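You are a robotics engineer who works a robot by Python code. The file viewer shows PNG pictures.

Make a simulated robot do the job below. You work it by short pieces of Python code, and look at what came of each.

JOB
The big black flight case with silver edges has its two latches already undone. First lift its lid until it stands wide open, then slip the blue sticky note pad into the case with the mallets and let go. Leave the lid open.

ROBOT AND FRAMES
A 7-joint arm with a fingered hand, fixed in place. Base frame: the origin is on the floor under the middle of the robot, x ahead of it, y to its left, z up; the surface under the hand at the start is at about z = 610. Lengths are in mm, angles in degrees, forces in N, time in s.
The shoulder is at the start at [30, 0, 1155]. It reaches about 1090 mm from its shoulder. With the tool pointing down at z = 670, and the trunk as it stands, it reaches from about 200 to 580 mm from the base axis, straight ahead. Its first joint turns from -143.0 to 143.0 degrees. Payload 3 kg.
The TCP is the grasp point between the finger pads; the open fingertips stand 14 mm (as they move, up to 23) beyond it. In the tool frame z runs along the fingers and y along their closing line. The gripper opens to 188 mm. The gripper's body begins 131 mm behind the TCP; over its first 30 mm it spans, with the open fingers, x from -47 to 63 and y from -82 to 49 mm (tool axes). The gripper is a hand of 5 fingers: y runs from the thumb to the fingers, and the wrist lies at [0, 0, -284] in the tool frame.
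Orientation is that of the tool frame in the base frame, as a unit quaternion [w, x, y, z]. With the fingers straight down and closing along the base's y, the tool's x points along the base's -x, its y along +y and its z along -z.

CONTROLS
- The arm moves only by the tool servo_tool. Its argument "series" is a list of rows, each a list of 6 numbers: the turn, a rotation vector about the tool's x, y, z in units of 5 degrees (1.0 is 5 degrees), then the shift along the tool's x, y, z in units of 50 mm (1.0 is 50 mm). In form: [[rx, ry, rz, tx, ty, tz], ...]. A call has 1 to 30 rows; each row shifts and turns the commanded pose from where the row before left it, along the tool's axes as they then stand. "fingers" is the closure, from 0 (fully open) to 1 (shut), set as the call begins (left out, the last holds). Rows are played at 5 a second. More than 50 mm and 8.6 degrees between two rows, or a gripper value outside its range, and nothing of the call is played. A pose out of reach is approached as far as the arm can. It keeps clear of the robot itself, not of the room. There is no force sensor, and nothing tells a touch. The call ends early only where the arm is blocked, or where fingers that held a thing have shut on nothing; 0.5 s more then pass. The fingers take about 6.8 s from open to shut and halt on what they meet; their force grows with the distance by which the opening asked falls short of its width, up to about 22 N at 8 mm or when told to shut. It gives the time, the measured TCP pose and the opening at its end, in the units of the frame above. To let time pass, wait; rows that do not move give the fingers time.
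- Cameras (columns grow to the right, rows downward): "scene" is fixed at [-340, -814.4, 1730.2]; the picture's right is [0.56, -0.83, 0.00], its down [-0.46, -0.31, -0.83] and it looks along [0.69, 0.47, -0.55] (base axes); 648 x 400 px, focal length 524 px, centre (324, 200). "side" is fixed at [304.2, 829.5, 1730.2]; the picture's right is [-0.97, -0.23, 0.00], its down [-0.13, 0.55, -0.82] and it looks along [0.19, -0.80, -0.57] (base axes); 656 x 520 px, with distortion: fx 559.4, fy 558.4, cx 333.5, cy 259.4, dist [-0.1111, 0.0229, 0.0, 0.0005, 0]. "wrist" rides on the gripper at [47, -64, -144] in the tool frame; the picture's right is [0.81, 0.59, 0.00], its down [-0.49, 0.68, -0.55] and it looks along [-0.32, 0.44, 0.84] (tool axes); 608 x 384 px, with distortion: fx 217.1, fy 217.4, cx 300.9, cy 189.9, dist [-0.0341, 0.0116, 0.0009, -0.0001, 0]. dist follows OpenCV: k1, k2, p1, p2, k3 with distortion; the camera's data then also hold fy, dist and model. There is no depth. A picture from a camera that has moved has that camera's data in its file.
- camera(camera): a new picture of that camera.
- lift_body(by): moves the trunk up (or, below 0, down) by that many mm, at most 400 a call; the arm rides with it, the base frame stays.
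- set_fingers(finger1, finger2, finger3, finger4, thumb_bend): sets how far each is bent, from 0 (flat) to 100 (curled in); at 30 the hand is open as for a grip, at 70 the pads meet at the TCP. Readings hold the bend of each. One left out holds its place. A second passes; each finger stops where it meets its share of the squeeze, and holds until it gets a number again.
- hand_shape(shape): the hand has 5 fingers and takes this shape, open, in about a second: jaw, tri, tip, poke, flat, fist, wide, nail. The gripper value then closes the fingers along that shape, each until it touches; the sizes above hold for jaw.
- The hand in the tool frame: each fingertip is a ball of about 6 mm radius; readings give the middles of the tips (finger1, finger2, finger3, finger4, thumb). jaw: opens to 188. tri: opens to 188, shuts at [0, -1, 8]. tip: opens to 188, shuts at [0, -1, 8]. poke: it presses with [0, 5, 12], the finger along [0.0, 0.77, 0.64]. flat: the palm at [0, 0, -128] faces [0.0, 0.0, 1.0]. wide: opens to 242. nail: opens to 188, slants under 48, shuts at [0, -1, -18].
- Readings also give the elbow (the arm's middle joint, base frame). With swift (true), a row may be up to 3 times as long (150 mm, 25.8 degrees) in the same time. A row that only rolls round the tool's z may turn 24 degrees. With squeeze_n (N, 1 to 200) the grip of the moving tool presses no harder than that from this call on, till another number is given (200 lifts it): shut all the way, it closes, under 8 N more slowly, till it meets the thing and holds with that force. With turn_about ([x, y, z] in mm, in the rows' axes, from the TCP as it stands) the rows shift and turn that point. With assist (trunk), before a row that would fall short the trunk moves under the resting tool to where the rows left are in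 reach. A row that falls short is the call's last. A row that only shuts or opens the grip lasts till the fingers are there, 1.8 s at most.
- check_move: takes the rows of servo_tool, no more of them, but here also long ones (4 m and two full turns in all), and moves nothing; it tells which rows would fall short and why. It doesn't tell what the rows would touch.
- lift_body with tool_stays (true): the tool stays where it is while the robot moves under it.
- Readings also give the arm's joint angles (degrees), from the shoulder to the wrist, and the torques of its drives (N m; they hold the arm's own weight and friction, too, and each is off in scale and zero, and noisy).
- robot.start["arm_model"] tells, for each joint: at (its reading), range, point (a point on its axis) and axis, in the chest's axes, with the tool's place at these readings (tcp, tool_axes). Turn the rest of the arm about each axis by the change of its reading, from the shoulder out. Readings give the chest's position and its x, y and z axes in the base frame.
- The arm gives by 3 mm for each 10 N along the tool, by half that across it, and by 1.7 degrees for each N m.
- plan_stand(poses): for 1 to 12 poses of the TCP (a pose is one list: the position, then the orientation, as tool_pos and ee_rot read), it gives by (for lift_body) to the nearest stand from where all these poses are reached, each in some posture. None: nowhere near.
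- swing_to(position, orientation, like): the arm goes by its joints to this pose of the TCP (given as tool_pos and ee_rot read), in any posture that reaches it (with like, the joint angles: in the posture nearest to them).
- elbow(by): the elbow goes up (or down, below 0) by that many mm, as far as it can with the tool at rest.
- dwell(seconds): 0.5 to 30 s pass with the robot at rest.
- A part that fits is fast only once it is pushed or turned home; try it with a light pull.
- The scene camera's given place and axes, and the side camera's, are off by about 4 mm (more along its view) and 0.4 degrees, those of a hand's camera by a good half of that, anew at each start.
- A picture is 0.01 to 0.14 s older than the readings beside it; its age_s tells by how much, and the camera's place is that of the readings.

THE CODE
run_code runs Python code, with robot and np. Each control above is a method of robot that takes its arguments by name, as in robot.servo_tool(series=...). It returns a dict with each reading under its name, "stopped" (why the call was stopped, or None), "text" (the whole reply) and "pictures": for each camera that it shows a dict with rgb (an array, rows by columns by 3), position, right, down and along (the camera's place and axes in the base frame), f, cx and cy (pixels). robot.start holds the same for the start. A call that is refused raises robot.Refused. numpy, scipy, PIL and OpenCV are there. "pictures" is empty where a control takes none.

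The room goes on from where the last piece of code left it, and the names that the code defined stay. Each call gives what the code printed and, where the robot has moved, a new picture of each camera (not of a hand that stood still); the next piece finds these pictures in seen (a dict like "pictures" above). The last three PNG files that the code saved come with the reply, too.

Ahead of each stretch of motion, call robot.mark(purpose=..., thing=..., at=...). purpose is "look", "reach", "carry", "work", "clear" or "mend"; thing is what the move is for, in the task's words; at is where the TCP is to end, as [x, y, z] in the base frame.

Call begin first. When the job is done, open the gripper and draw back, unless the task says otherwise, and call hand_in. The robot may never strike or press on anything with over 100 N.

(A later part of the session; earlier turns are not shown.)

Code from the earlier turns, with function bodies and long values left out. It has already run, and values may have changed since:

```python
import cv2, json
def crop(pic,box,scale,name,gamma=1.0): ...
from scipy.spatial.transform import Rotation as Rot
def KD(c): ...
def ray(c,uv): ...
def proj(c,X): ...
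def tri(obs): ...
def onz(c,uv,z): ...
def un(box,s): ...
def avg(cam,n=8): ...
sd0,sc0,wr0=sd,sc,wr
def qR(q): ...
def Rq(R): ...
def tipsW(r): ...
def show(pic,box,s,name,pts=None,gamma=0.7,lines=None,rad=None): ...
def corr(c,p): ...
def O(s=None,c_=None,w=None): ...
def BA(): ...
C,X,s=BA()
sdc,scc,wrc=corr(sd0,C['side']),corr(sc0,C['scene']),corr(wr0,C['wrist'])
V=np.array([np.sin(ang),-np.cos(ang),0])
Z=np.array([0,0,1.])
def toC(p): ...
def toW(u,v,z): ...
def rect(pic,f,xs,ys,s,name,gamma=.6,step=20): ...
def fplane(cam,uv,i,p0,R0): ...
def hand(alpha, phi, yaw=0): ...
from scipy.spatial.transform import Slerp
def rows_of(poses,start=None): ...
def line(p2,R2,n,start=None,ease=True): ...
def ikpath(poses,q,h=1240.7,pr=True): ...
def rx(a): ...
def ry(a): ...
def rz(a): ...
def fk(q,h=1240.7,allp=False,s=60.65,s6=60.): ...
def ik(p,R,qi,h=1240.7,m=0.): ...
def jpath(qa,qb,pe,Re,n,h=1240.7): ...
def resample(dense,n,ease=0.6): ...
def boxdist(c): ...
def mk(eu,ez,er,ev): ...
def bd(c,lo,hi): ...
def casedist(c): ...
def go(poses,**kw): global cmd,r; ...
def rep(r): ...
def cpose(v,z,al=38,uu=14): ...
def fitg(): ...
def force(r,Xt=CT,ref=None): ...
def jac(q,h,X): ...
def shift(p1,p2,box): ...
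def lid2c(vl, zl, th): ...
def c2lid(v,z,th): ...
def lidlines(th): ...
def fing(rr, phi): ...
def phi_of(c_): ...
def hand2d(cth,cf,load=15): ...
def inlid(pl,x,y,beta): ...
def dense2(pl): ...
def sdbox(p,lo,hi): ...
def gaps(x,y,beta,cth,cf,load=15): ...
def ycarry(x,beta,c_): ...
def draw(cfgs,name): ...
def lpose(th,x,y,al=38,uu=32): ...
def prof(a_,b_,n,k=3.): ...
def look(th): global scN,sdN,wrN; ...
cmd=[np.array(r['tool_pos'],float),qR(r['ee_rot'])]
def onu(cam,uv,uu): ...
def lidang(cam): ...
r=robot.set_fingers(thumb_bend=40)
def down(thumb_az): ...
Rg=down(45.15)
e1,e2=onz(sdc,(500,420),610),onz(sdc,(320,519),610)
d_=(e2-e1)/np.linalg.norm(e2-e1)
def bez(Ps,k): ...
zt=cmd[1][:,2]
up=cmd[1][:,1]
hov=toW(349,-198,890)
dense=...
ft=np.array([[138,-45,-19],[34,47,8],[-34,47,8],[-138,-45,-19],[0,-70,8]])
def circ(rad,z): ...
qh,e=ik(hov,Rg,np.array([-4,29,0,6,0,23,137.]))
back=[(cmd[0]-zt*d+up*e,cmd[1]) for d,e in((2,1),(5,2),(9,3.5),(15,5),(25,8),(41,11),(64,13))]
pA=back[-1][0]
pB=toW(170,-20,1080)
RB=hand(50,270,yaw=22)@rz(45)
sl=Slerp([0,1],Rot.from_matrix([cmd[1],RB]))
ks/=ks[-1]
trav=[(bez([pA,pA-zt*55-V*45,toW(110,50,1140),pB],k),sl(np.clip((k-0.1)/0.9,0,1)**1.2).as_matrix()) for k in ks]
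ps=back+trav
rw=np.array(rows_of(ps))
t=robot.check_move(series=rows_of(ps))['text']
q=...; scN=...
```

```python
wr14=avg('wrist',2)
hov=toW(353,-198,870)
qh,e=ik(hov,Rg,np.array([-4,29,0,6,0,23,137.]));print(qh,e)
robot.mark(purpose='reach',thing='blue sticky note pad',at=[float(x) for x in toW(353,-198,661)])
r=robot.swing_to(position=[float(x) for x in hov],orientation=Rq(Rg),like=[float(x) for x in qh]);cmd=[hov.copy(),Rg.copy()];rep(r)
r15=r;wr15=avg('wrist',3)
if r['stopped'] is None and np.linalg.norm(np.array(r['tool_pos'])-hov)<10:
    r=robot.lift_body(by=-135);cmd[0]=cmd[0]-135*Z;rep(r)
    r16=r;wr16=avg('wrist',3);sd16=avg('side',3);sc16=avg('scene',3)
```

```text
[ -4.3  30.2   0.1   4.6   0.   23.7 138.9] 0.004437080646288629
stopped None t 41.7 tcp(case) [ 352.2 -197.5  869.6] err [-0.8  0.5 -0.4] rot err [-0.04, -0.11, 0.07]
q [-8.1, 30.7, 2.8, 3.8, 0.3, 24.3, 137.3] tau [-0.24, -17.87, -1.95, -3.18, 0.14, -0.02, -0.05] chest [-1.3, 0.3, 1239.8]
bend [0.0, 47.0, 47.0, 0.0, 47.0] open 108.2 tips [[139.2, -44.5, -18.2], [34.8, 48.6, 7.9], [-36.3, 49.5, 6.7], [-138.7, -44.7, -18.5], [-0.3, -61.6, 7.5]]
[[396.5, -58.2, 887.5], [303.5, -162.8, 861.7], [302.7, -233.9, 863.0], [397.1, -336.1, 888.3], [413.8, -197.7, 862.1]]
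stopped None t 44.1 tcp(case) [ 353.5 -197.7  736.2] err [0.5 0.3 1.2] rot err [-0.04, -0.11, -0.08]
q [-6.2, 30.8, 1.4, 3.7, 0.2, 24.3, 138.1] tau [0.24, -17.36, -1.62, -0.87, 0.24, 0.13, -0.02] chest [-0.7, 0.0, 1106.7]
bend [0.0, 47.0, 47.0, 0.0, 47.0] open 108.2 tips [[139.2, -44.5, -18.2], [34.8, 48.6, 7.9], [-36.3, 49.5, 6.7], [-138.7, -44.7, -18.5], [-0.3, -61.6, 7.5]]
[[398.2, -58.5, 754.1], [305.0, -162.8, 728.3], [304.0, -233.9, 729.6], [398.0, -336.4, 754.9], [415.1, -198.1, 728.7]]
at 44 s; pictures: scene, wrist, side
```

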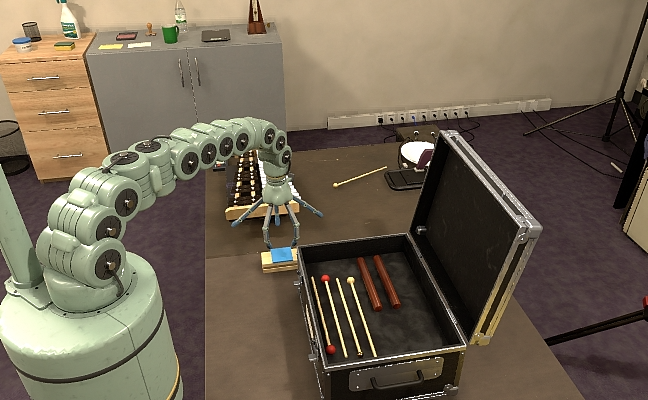

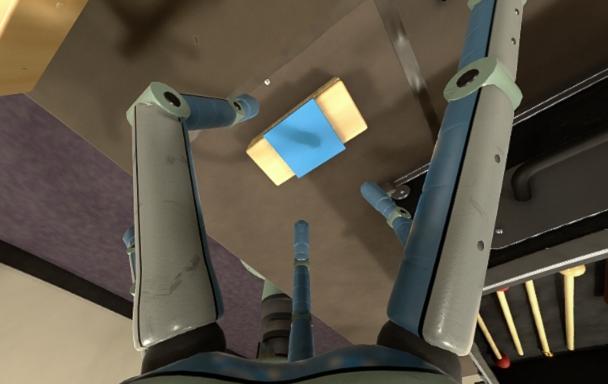

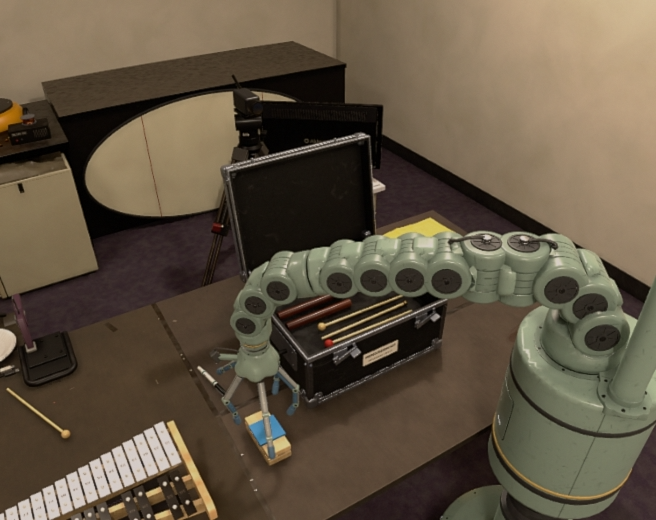

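```python
def padcorners(pic,box=None,s=6):
    im=pic['rgb'].astype(np.float32)
    sc_=im[...,2]-im[...,0]
    big=cv2.resize(sc_,None,fx=s,fy=s,interpolation=cv2.INTER_CUBIC);bl=cv2.resize(im[...,2],None,fx=s,fy=s,interpolation=cv2.INTER_CUBIC)
    m=((big>35)&(bl>110)).astype(np.uint8)
    n,lab,st,ce=cv2.connectedComponentsWithStats(m)
    c0=proj(pic,toW(349,-198,657))[0];k=lab[int(c0[1]*s),int(c0[0]*s)]
    cn=max(cv2.findContours((lab==k).astype(np.uint8),cv2.RETR_EXTERNAL,cv2.CHAIN_APPROX_NONE)[0],key=len)[:,0]
    cn=(cn+.5)/s-.5
    g=proj(pic,[X[k] for k in('p1','p2','p3','p4')]);g=g-g.mean(0)+cn.mean(0)
    for it in range(3):
        Ls=[]
        for i in range(4):
            A,B=g[i],g[(i+1)%4];d=(B-A);L=np.linalg.norm(d);d=d/L;t=(cn-A)@d/L;n_=np.abs((cn-A)@[-d[1],d[0]])
            pp=cn[(t>.15)&(t<.85)&(n_<L*.12)];mu=pp.mean(0);nn=np.linalg.svd(pp-mu)[2][1];Ls.append(np.r_[nn,-nn@mu])
        g=np.array([(lambda h:h[:2]/h[2])(np.cross(Ls[i-1],Ls[i])) for i in range(4)])
    return g
cams={'w16':corr(wr16,C['wrist']),'w15':corr(wr15,C['wrist']),'w0':wrc,'sd':sdc,'sc':scc}
G={k:padcorners(c_) for k,c_ in cams.items()}
for ks in(('w16','w15'),('w16','sd'),('w16','sc'),('sd','sc'),tuple(cams)):
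    Q=np.array([toC(tri([(cams[k],G[k][i]) for k in ks])[0]) for i in range(4)]);print(ks,Q.mean(0),Q.round(1).tolist())
show(cams['w16'],(225,60,395,235),7,'a.png',tipsW(r),rad=6)
show(corr(sd16,C['side']),(210,380,320,475),9,'b.png',tipsW(r),rad=6)
show(corr(sc16,C['scene']),(220,195,330,285),9,'c.png',tipsW(r),rad=6)
```

```text
('w16', 'w15') [ 346.6 -196.6  645.3] [[379.3, -163.6, 635.6], [312.7, -163.3, 648.8], [313.3, -229.5, 649.7], [381.2, -230.0, 647.1]]
('w16', 'sd') [ 348.6 -195.   653.6] [[381.4, -162.0, 652.7], [315.1, -162.6, 653.1], [315.7, -228.0, 654.3], [382.3, -227.5, 654.4]]
('w16', 'sc') [ 349.9 -196.5  657. ] [[383.1, -163.8, 657.7], [316.7, -164.6, 657.1], [316.5, -228.6, 656.3], [383.4, -228.9, 656.9]]
('sd', 'sc') [ 349.7 -198.4  657.8] [[382.4, -166.3, 658.4], [316.8, -166.6, 657.5], [316.7, -229.9, 656.8], [383.1, -230.8, 658.4]]
('w16', 'w15', 'w0', 'sd', 'sc') [ 349.4 -196.6  656.7] [[382.6, -164.3, 657.3], [315.9, -164.7, 656.6], [316.1, -228.7, 656.1], [383.1, -228.8, 656.9]]
at 44 s; pictures: a.png, b.png, c.png
```

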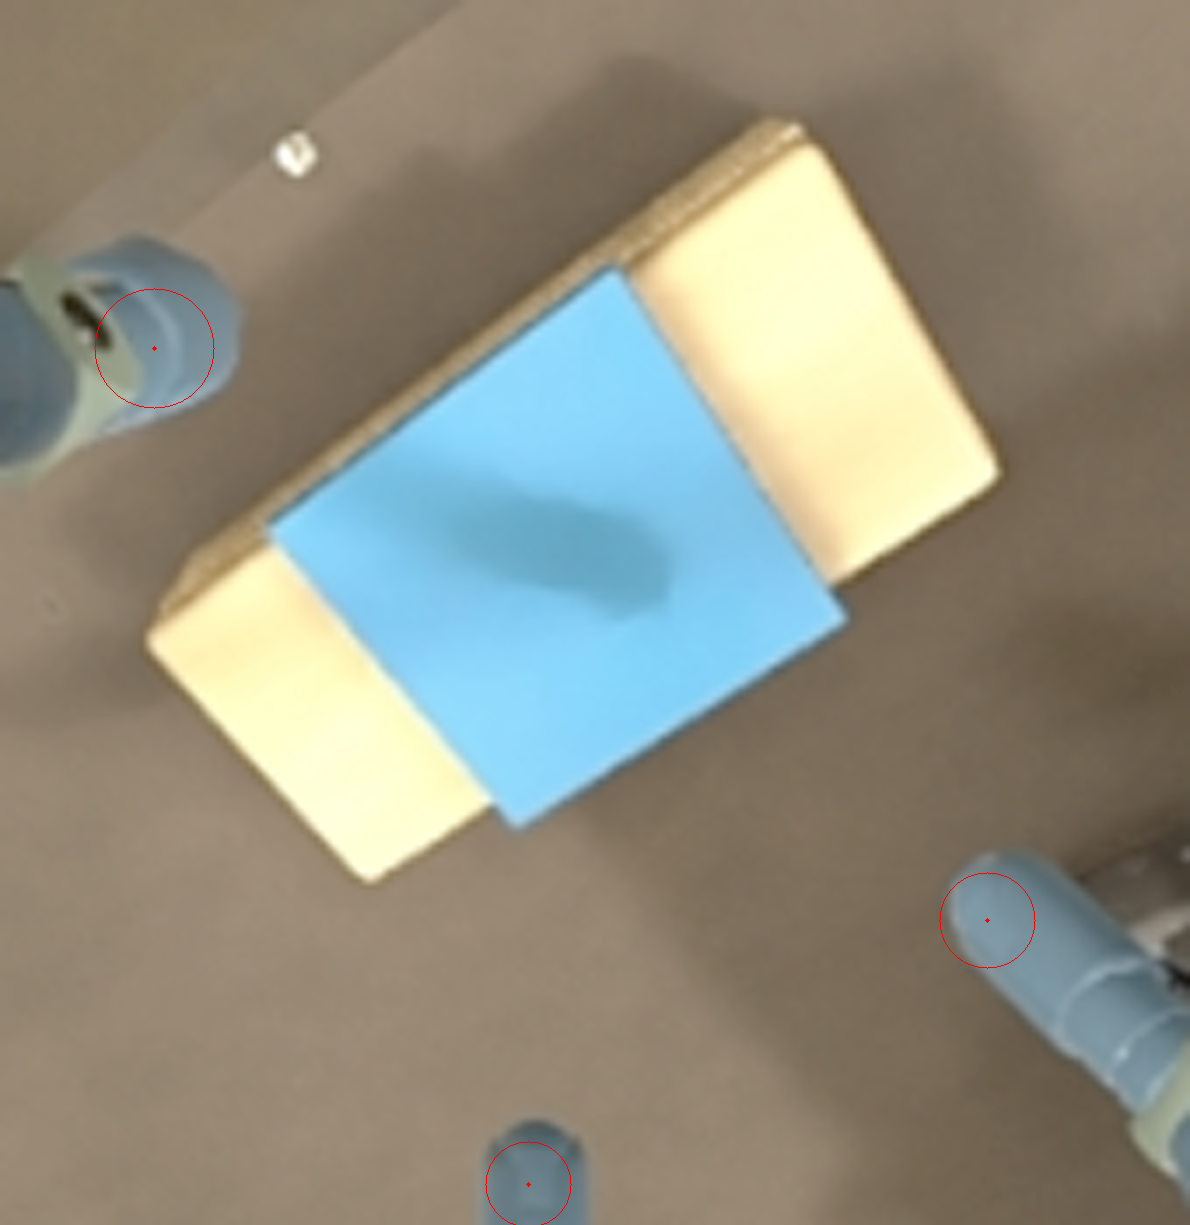

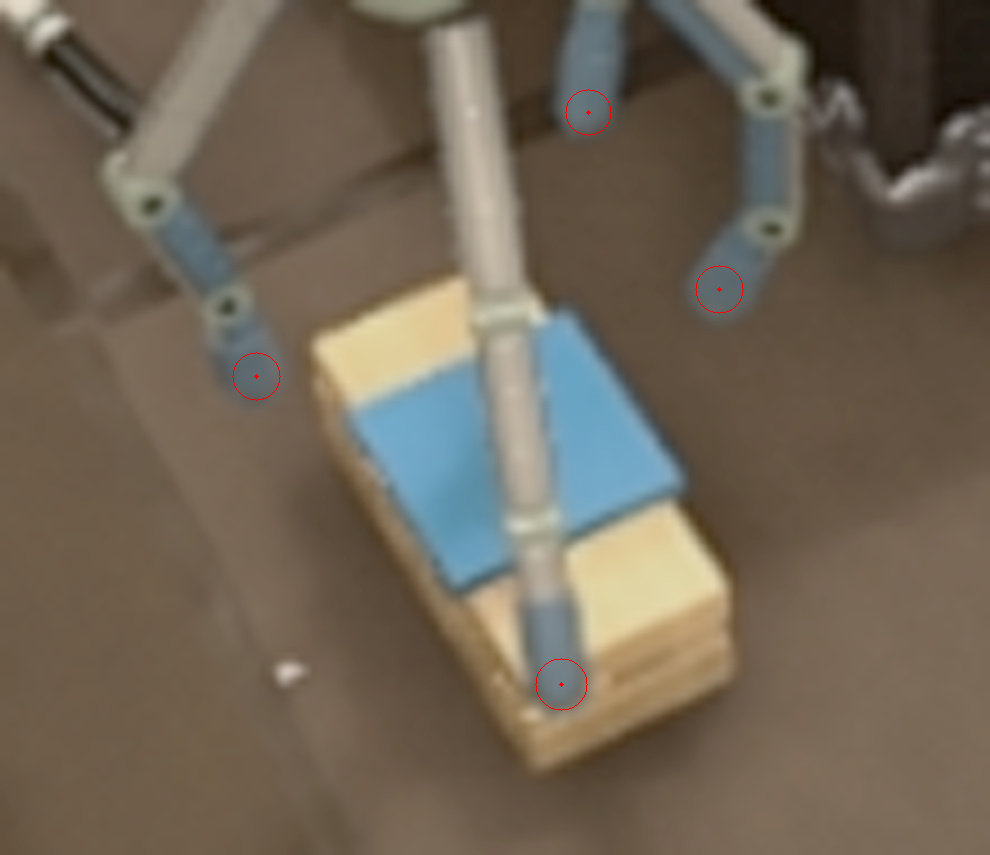

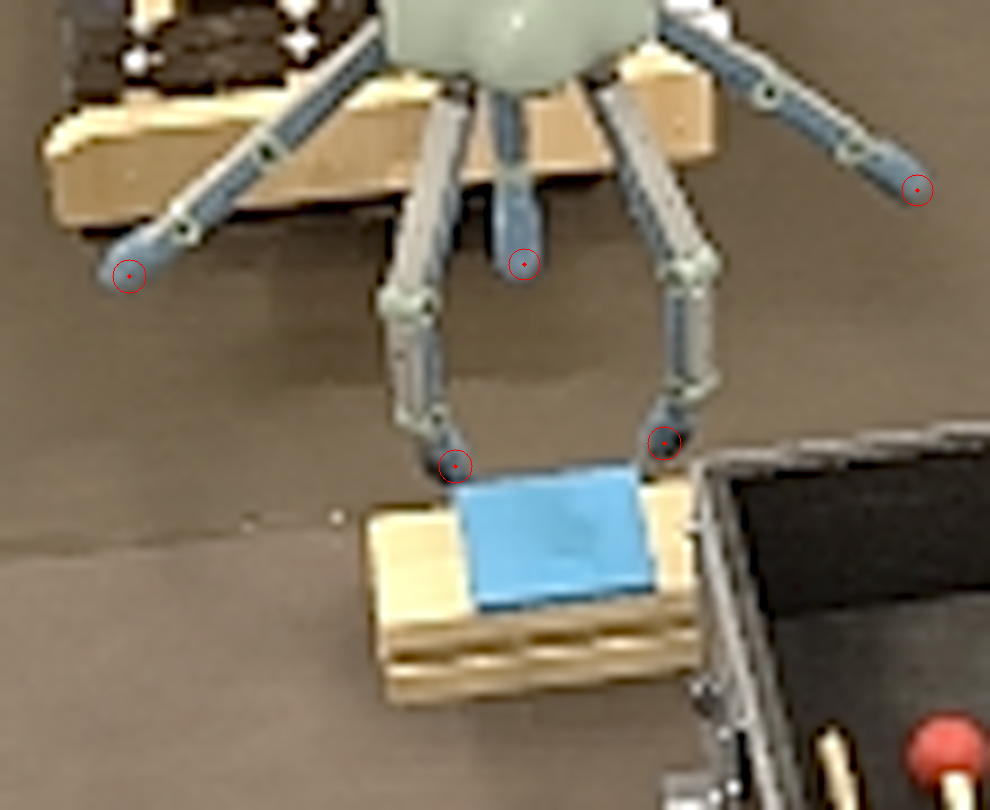

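```python
pg=toW(353,-196.7,660.7)
ps=line(pg,Rg,7)
t=robot.check_move(series=rows_of(ps))['text'];print(t)
def padlook():
    global wrN,sdN,scN
    wrN=corr(avg('wrist',3),C['wrist']);scN=corr(avg('scene',3),C['scene']);sdN=corr(avg('side',3),C['side'])
    show(wrN,(200,60,420,280),5,'a.png',tipsW(r),rad=6)
    c1=proj(sdN,cmd[0])[0].astype(int);c2=proj(scN,cmd[0])[0].astype(int)
    show(sdN,(c1[0]-45,c1[1]-40,c1[0]+45,c1[1]+45),11,'b.png',tipsW(r),rad=6)
    show(scN,(c2[0]-35,c2[1]-30,c2[0]+35,c2[1]+30),13,'c.png',tipsW(r),rad=6)
if t.startswith('every'):
    go(ps,fingers=0.51,squeeze_n=8);r17=r;padlook();wr17=wrN
    g=padcorners(wrN);print(g)
    for z in(652,656,660):
        Q=toC([onz(wrN,x,z) for x in g]);Q0=toC([onz(cams['w16'],x,z) for x in G['w16']]);print(z,Q.mean(0),np.linalg.norm(Q-np.roll(Q,1,0),axis=1),Q0.mean(0),np.linalg.norm(Q0-np.roll(Q0,1,0),axis=1))
```

```text
every row is in reach
fingertips at the last pose, as now bent (base frame): [[786.0, -22.0, 680.0], [645.0, -15.0, 653.0], [595.0, 35.0, 654.0], [588.0, 174.0, 680.0], [698.0, 88.0, 654.0]]
stopped None t 45.8 tcp(case) [ 353.6 -196.6  660.9] err [0.6 0.1 0.2] rot err [-0.15, -0.06, -0.08]
q [-6.4, 36.4, 1.6, -1.5, 1.1, 25.7, 138.0] tau [-0.17, -17.56, -1.09, -5.38, 0.21, 0.3, -0.11] chest [-0.7, 0.0, 1106.4]
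bend [0.0, 50.0, 50.0, 0.0, 50.0] open 92.6 tips [[139.2, -44.5, -18.2], [31.4, 42.5, 7.4], [-31.9, 42.1, 7.5], [-138.0, -44.6, -18.0], [-0.5, -52.4, 7.4]]
[[398.3, -57.5, 678.8], [311.1, -165.2, 653.6], [311.4, -228.5, 653.5], [398.0, -334.7, 678.9], [406.0, -197.2, 653.4]]
code42:16: RuntimeWarning: Mean of empty slice.
  pp=cn[(t>.15)&(t<.85)&(n_<L*.12)];mu=pp.mean(0);nn=np.linalg.svd(pp-mu)[2][1];Ls.append(np.r_[nn,-nn@mu])
numpy/_core/_methods.py:136: RuntimeWarning: invalid value encountered in divide
  ret = um.true_divide(
[[nan nan]
 [nan nan]
 [nan nan]
 [nan nan]]
652 [nan nan nan] [nan nan nan nan] [ 348.1 -195.4  652. ] [66.3 67.8 66.2 67.6]
656 [nan nan nan] [nan nan nan nan] [ 349.4 -194.6  656. ] [65.1 66.6 65.1 66.5]
660 [nan nan nan] [nan nan nan nan] [ 350.6 -193.7  660. ] [64.  65.4 63.9 65.3]
at 46 s; pictures: scene, wrist, side, a.png, b.png, c.png
```

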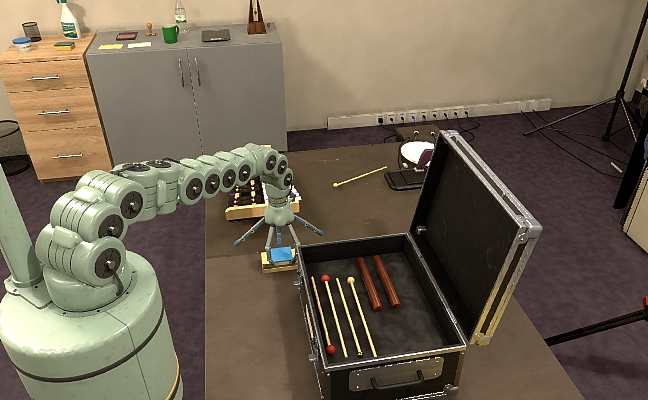

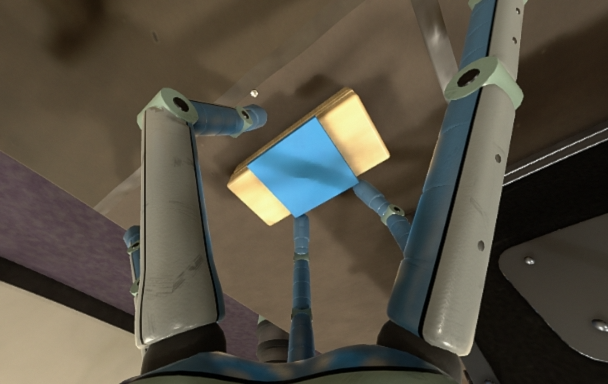

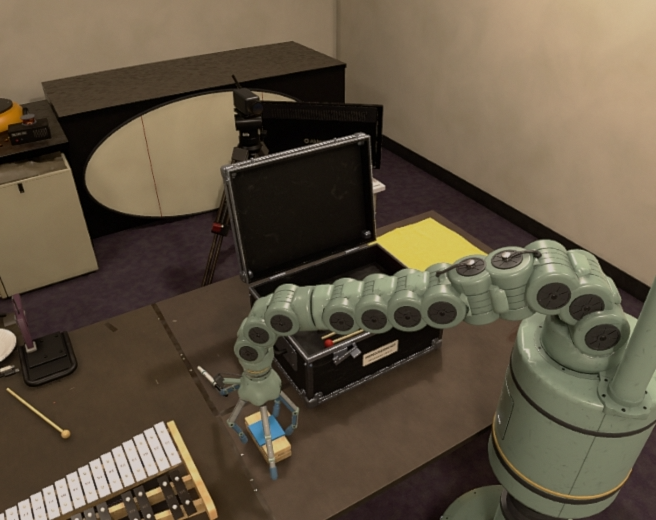

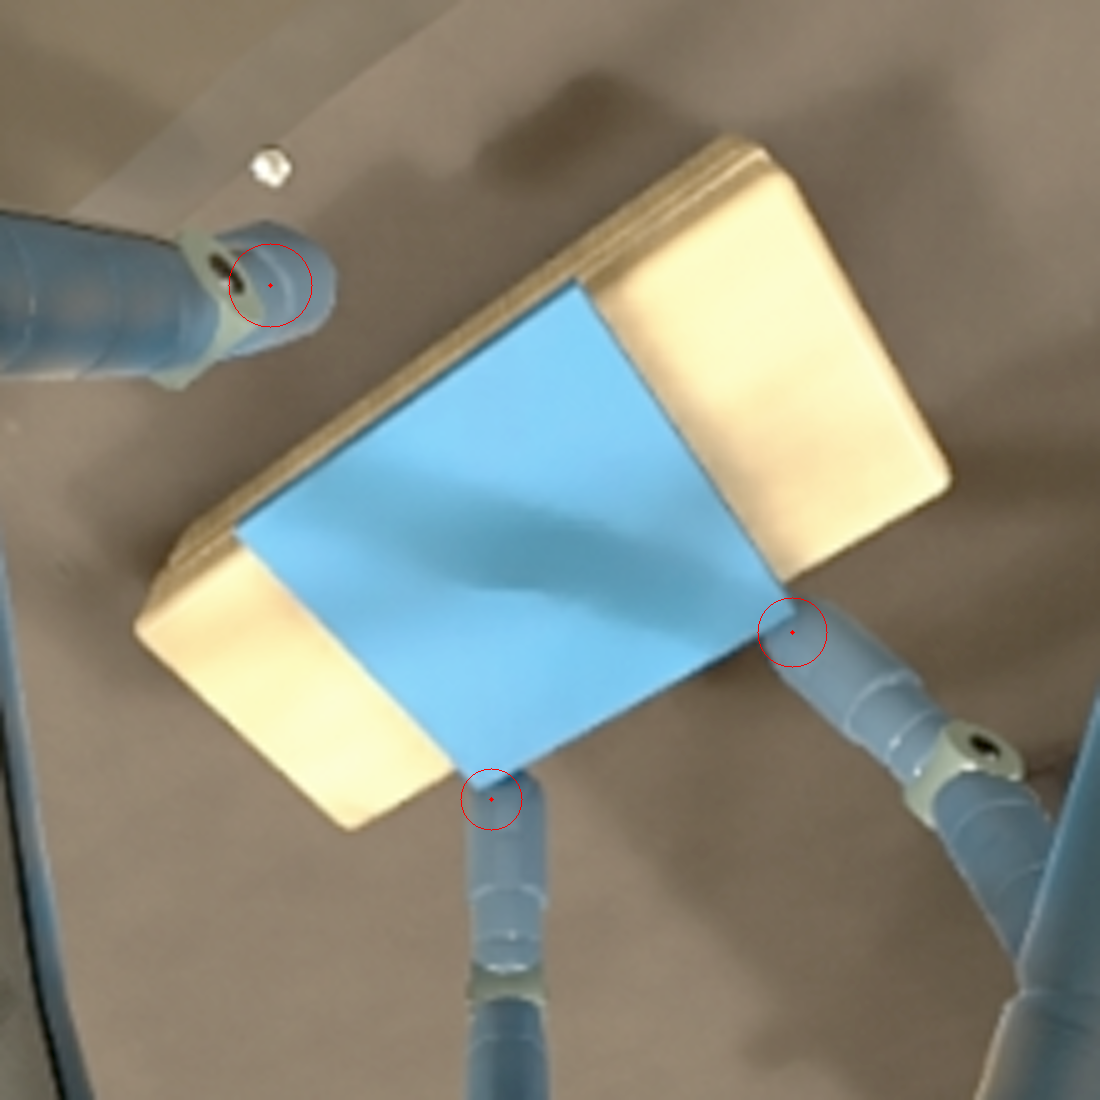

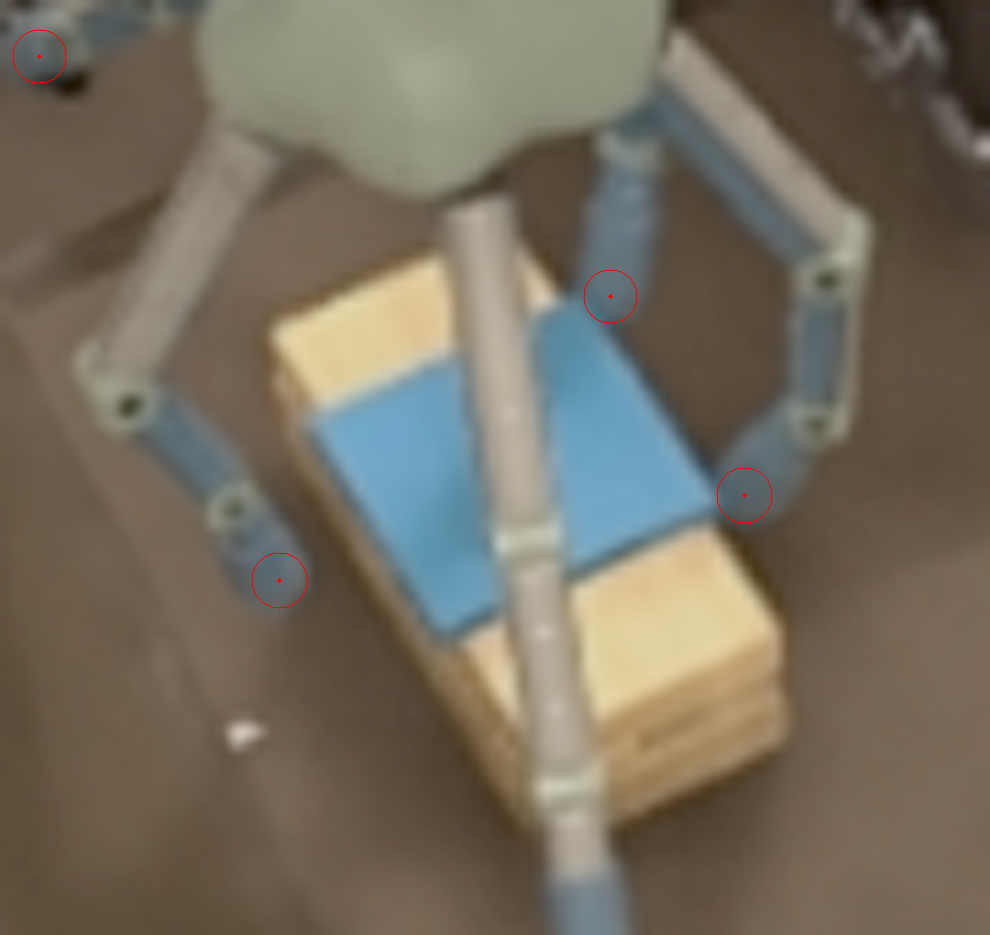

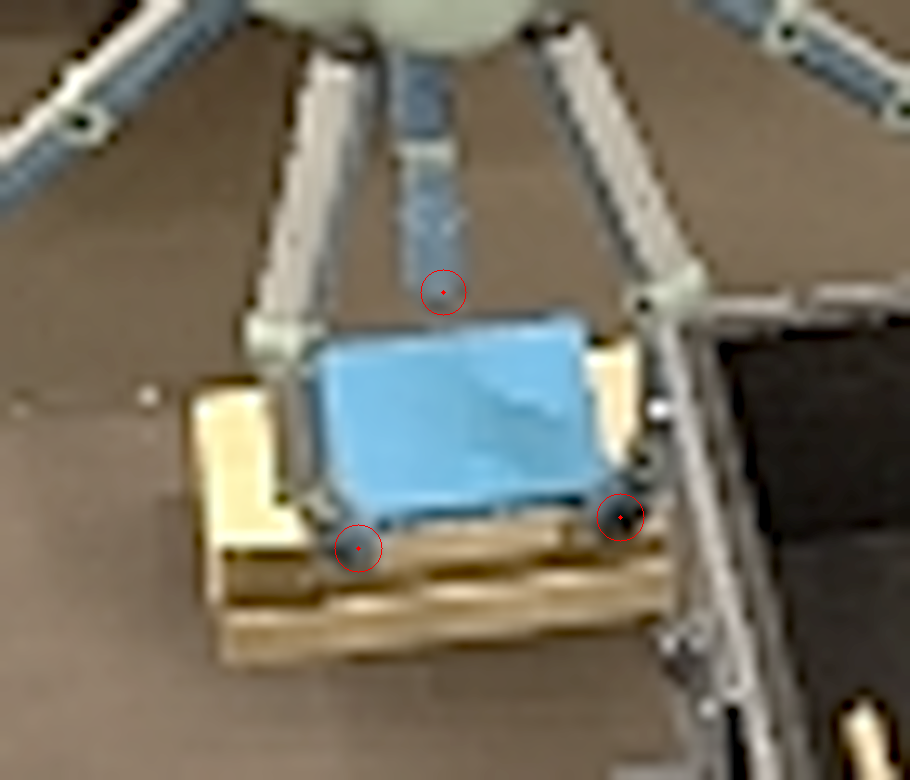

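```python
a5=un((200,60),5)
g=[a5(577,281),a5(795,611),a5(477,791),a5(235,528)]
for z in(652,655,658,661):
    Q=toC([onz(wrN,x,z) for x in g]);a7=un((225,60),7);Q0=toC([onz(cams['w16'],a7(*x),z) for x in((614,266),(849,620),(516,830),(267,530))]);print(z,Q.mean(0),np.linalg.norm(Q-np.roll(Q,1,0),axis=1),Q0.mean(0),np.linalg.norm(Q0-np.roll(Q0,1,0),axis=1))
Q=toC([onz(wrN,x,656.5) for x in g]);print(Q)
print('tips seen',[toC(onz(wrN,a5(*x),653)) for x in((280,278),(803,636),(506,800))])
```

```text
652 [ 347. -196.  652.] [66.5 67.  67.4 67.2] [ 347.9 -195.5  652. ] [66.3 67.1 67.2 66.9]
655 [ 348.4 -195.   655. ] [65.2 65.7 66.1 66. ] [ 348.8 -194.8  655. ] [65.4 66.2 66.4 66. ]
658 [ 349.7 -194.1  658. ] [63.9 64.4 64.8 64.7] [ 349.8 -194.2  658. ] [64.6 65.4 65.5 65.2]
661 [ 351.1 -193.1  661. ] [62.7 63.2 63.5 63.4] [ 350.7 -193.6  661. ] [63.7 64.5 64.6 64.3]
[[ 381.5 -161.6  656.5]
 [ 316.5 -162.5  656.5]
 [ 316.5 -227.9  656.5]
 [ 381.8 -226.2  656.5]]
tips seen [array([ 405.7, -195.5,  653. ]), array([ 308.9, -164.1,  653. ]), array([ 309.1, -226.7,  653. ])]
at 46 s; pictures: none, as the robot has not moved
```

```python
pg=toW(346,-196.2,660.2)
ps=[(cmd[0]+(pg-cmd[0])*k,Rg) for k in(.65,1,1,1,1,1,1,1)]
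go(ps,fingers=1.0,squeeze_n=8);r18=r;padlook()
```

```text
stopped None t 47.8 tcp(case) [ 346.5 -196.6  659.8] err [ 0.5 -0.4 -0.4] rot err [-0.04, -0.11, -0.08]
q [-6.3, 35.1, 1.8, 0.7, 1.1, 24.0, 137.2] tau [0.0, -17.88, -1.4, -3.24, 0.2, -0.07, -0.06] chest [-0.7, 0.0, 1106.4]
bend [16.0, 55.0, 56.0, 16.0, 55.0] open 69.0 tips [[115.2, -36.5, 0.0], [24.0, 33.0, 6.4], [-24.4, 32.1, 8.2], [-114.8, -37.0, -1.0], [-0.2, -40.9, 6.9]]
[[383.2, -81.5, 659.6], [313.5, -172.6, 653.4], [314.4, -221.0, 651.7], [383.4, -311.5, 661.0], [387.4, -196.9, 652.9]]
at 48 s; pictures: scene, wrist, side, a.png, b.png, c.png
```

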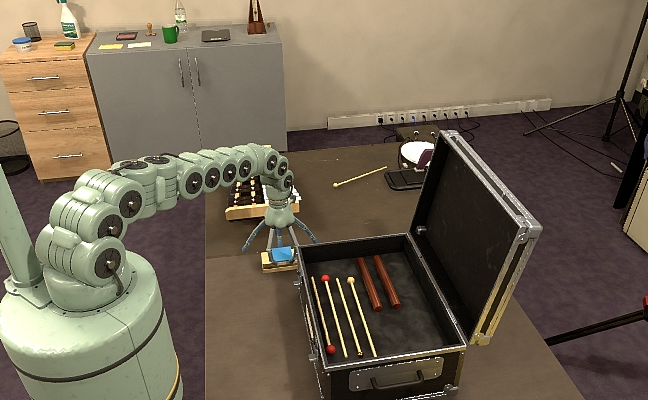

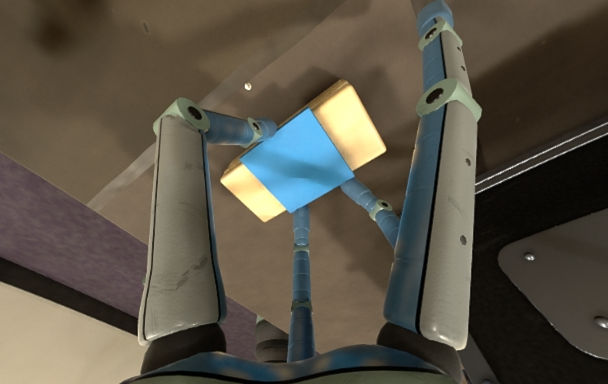

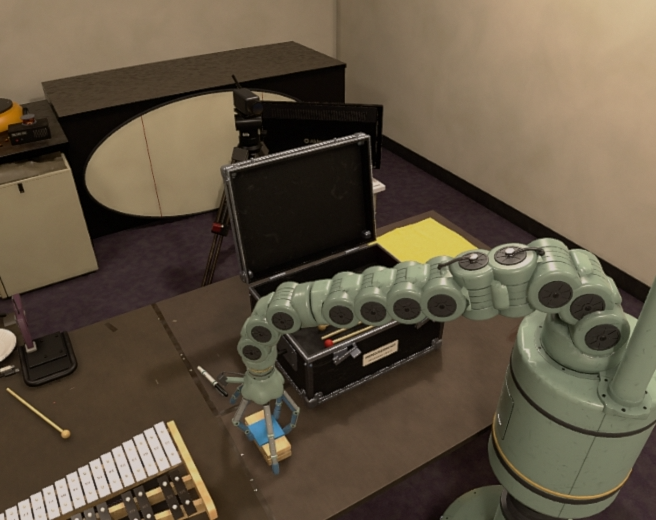

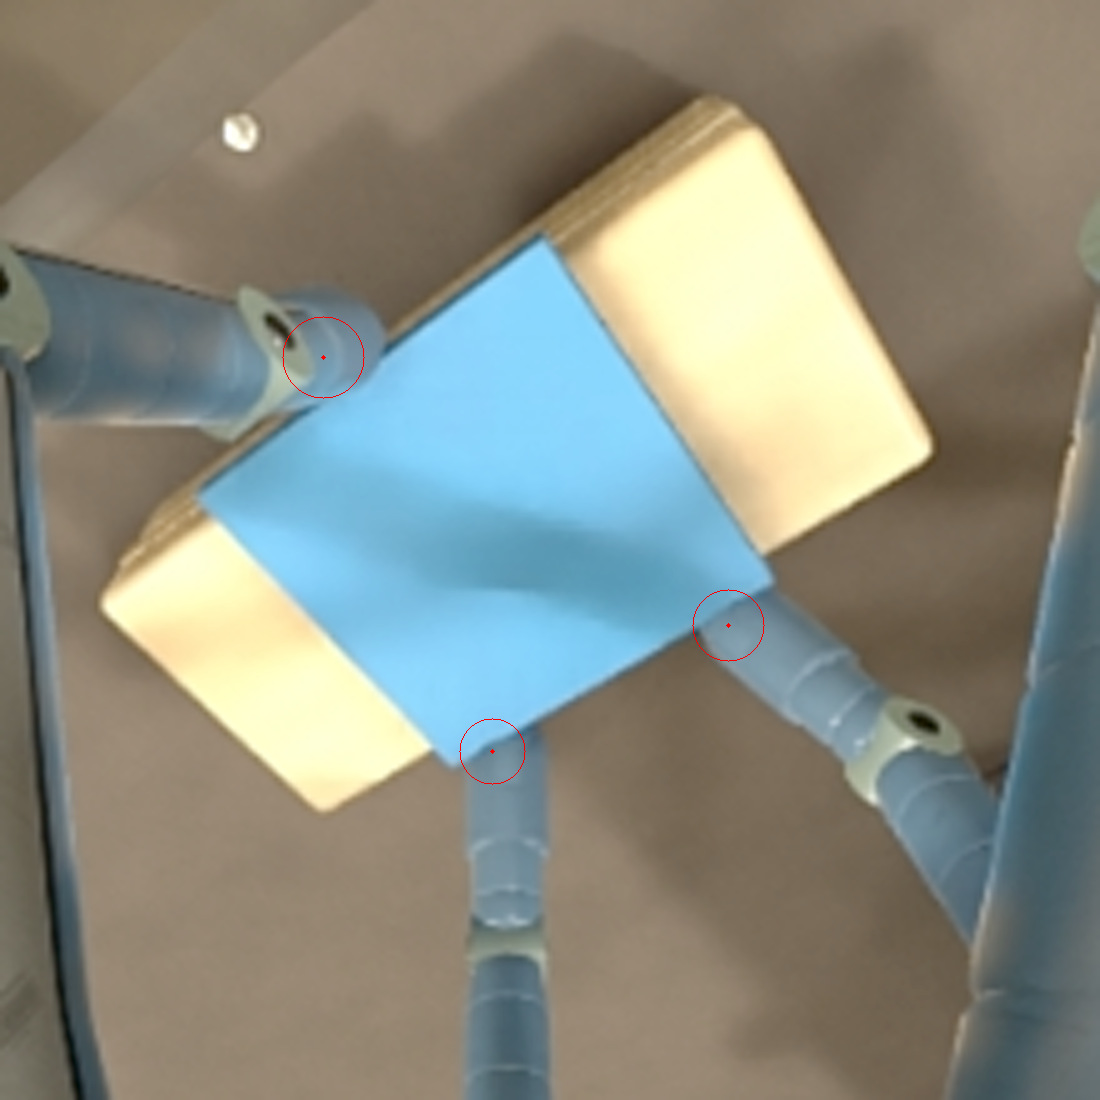

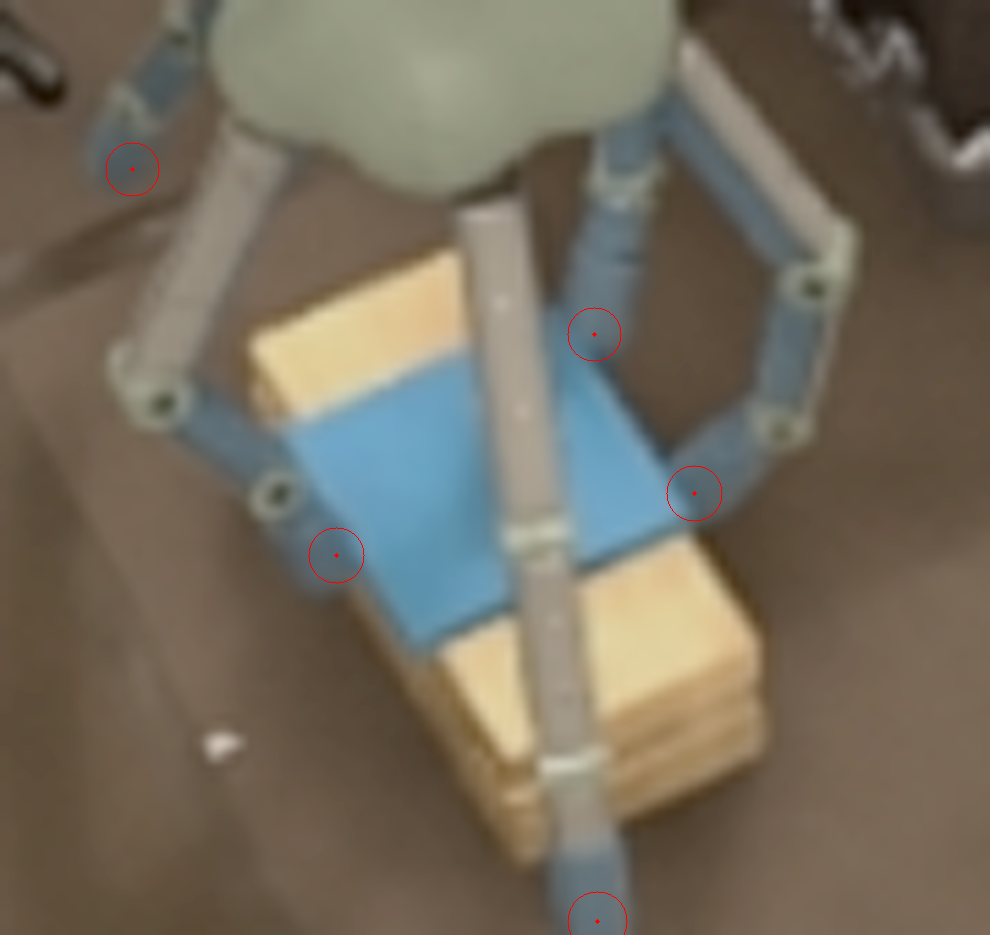

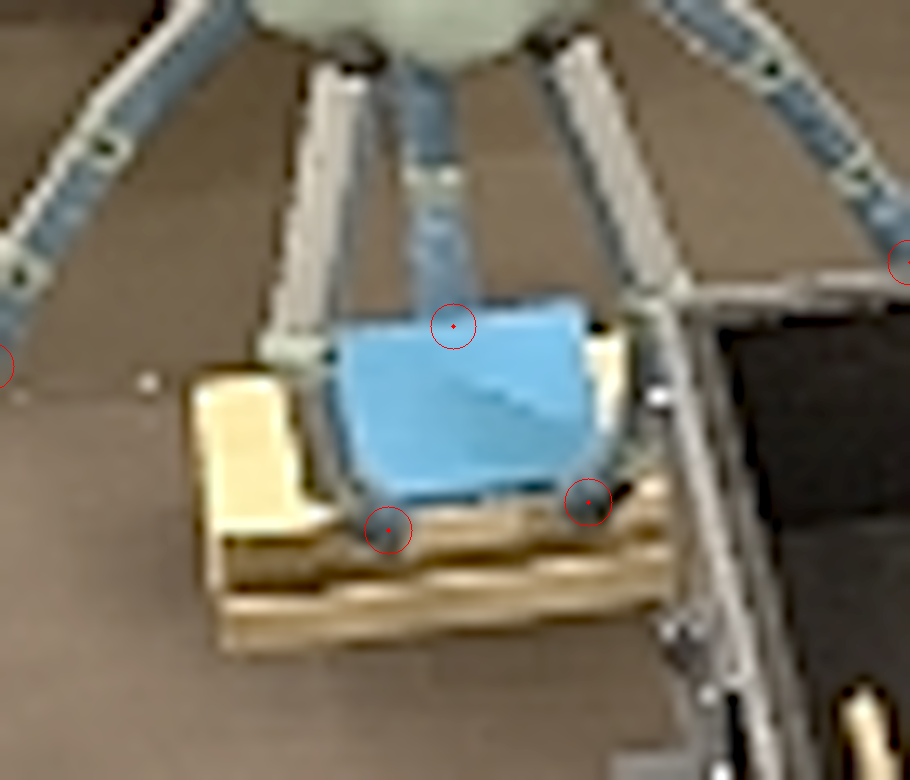

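```python
robot.mark(purpose='carry',thing='blue sticky note pad',at=[float(x) for x in toW(-112,42,746)])
ps=[(pg+Z*d,Rg) for d in(2,6,12,20,30,40,47)]
go(ps,fingers=0.78);r19=r;padlook()
```

```text
stopped None t 49.7 tcp(case) [ 347.1 -196.2  708. ] err [ 1.1 -0.   0.8] rot err [-0.04, -0.11, -0.08]
q [-7.0, 31.8, 2.3, 3.6, 0.5, 23.4, 136.9] tau [0.1, -18.8, -1.48, -3.2, 0.21, -0.12, -0.02] chest [-0.7, 0.0, 1106.4]
bend [25.0, 56.0, 56.0, 25.0, 55.0] open 69.7 tips [[103.0, -33.7, 5.6], [24.0, 33.0, 6.4], [-23.3, 32.3, 6.5], [-102.0, -32.5, 5.1], [-0.2, -40.9, 6.9]]
[[380.9, -93.3, 702.2], [314.1, -172.2, 701.6], [314.7, -219.5, 701.6], [379.4, -298.3, 703.1], [388.0, -196.5, 701.1]]
at 50 s; pictures: scene, wrist, side, a.png, b.png, c.png
```

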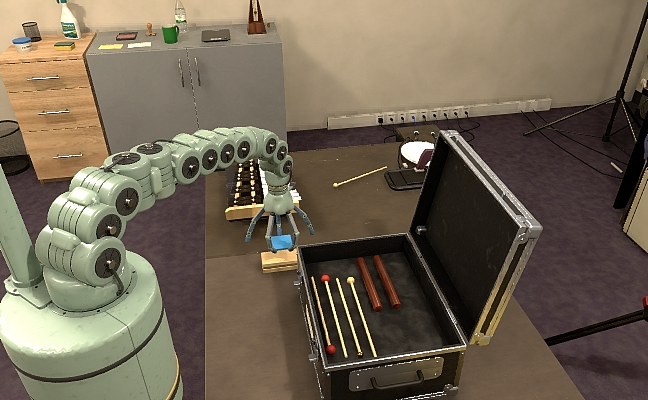

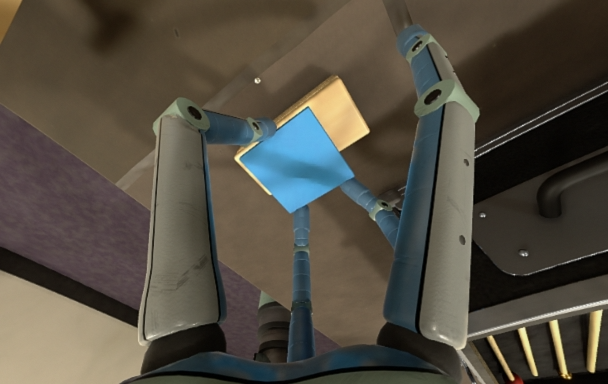

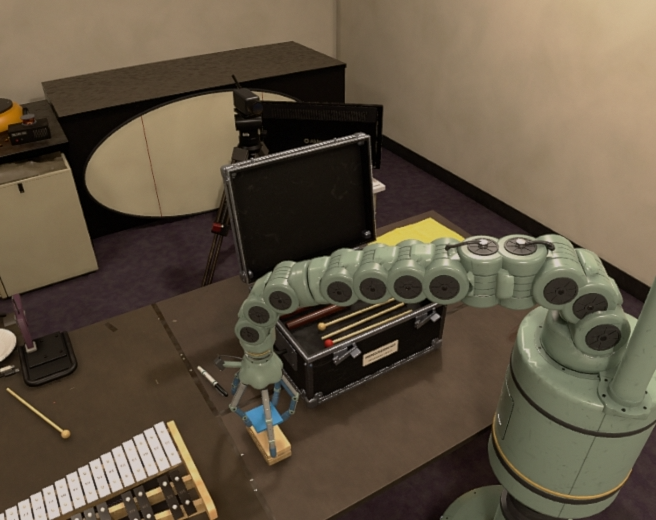

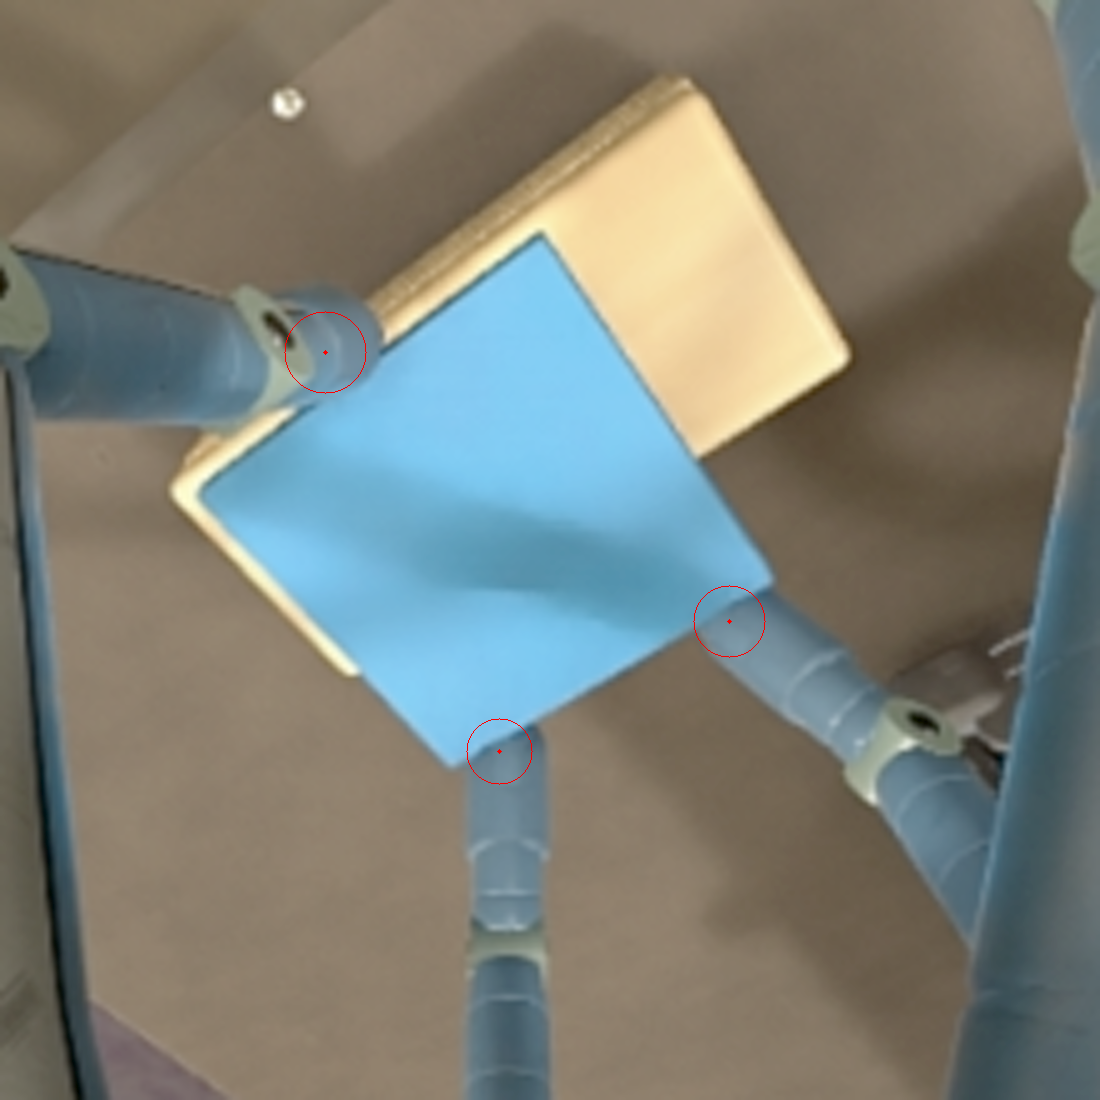

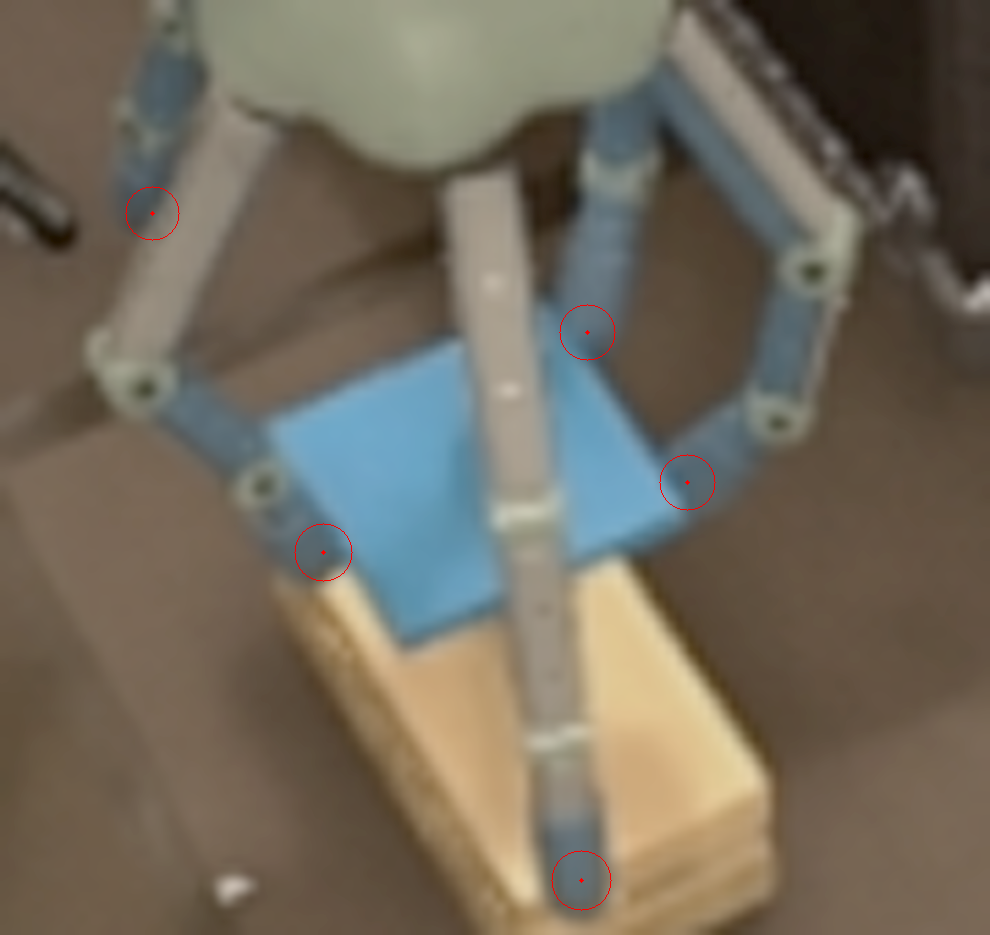

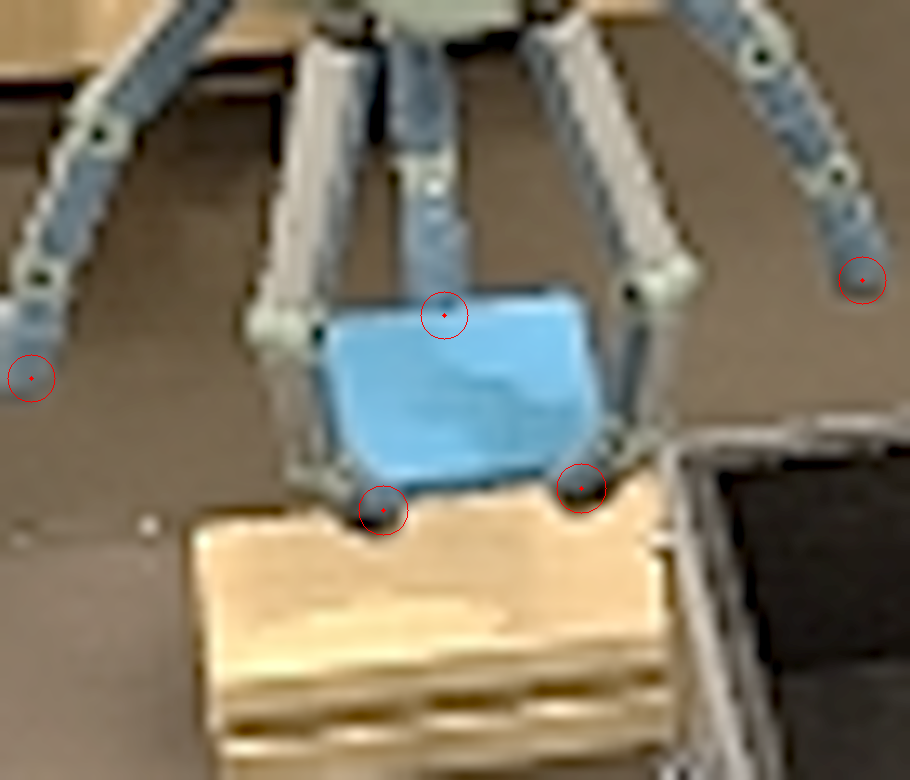

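```python
pP=toW(-112,42,778);Rp=down(90.15)
sl=Slerp([0,1],Rot.from_matrix([Rg,Rp]))
cps=[cmd[0],toW(346,-196,900),toW(200,-130,930),toW(-112,30,950),pP]
sm=lambda x:(lambda y:y*y*(3-2*y))(np.clip(x,0,1))
dense=[(bez(cps,k),sl(sm((k-.08)/.8)).as_matrix()) for k in np.linspace(0,1,150)]
ps=resample(dense,27)
ft=np.array(r['fingertips'])
for p,R in ps[::2]: T=toC(p+ft@R.T);print(toC(p),'u',T[:,0].min().round(),T[:,0].max().round(),'v',T[:,1].min().round(),T[:,1].max().round())
rw=np.array(rows_of(ps));print(np.linalg.norm(rw[:,:3],axis=1).max()*5,np.linalg.norm(rw[:,3:],axis=1).max()*50)
t=robot.check_move(series=rows_of(ps+[(toW(-112,42,760),Rp),(toW(-112,42,740),Rp)]))['text'];print(t)
if t.startswith('every'):
    go(ps);r20=r;padlook()
    show(wrN,(0,0,608,384),2,'a.png',tipsW(r),rad=6,gamma=.55)
    show(sdN,(330,220,460,350),8,'b.png',tipsW(r),rad=6,gamma=.55)
    show(scN,(320,250,470,380),7,'c.png',tipsW(r),rad=6,gamma=.55)
```

```text
[ 345.9 -196.1  716. ] u 313.0 387.0 v -298.0 -93.0
[ 341.1 -193.9  759.6] u 308.0 382.0 v -296.0 -91.0
[ 319.5 -183.7  814.8] u 286.0 360.0 v -287.0 -82.0
[ 284.1 -166.8  853.8] u 249.0 329.0 v -272.0 -68.0
[ 242.8 -146.8  878.6] u 206.0 297.0 v -253.0 -53.0
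[ 198.9 -125.2  894.2] u 161.0 262.0 v -232.0 -37.0
[ 153.4 -102.5  903.4] u 115.0 225.0 v -209.0 -22.0
[106.7 -79.  907.1] u 67.0 186.0 v -184.0 -5.0
[ 59.  -54.5 905.7] u 19.0 145.0 v -157.0 12.0
[ 10.6 -29.3 898.1] u -29.0 102.0 v -129.0 30.0
[-37.9  -3.3 881.8] u -84.0 57.0 v -100.0 49.0
[-82.9  21.9 851.1] u -132.0 14.0 v -73.0 71.0
[-109.1   38.7  804. ] u -158.0 -12.0 v -56.0 88.0
[-112.   42.  778.] u -161.0 -15.0 v -53.0 91.0
2.9283572177341757 30.718147990183354
would fall short: row 29 (row 29: the arm can't take that pose from this posture; short by 11.0 mm and 0.0 degrees; the last pose is in reach with the trunk moved by -50.0 mm; with assist the robot looks for a place from which the rows are in reach)
fingertips at the last pose, as now bent (base frame): [[599.0, -421.0, 735.0], [521.0, -487.0, 733.0], [474.0, -486.0, 733.0], [394.0, -421.0, 735.0], [496.0, -413.0, 733.0]]
at 50 s; pictures: scene, wrist, side
```

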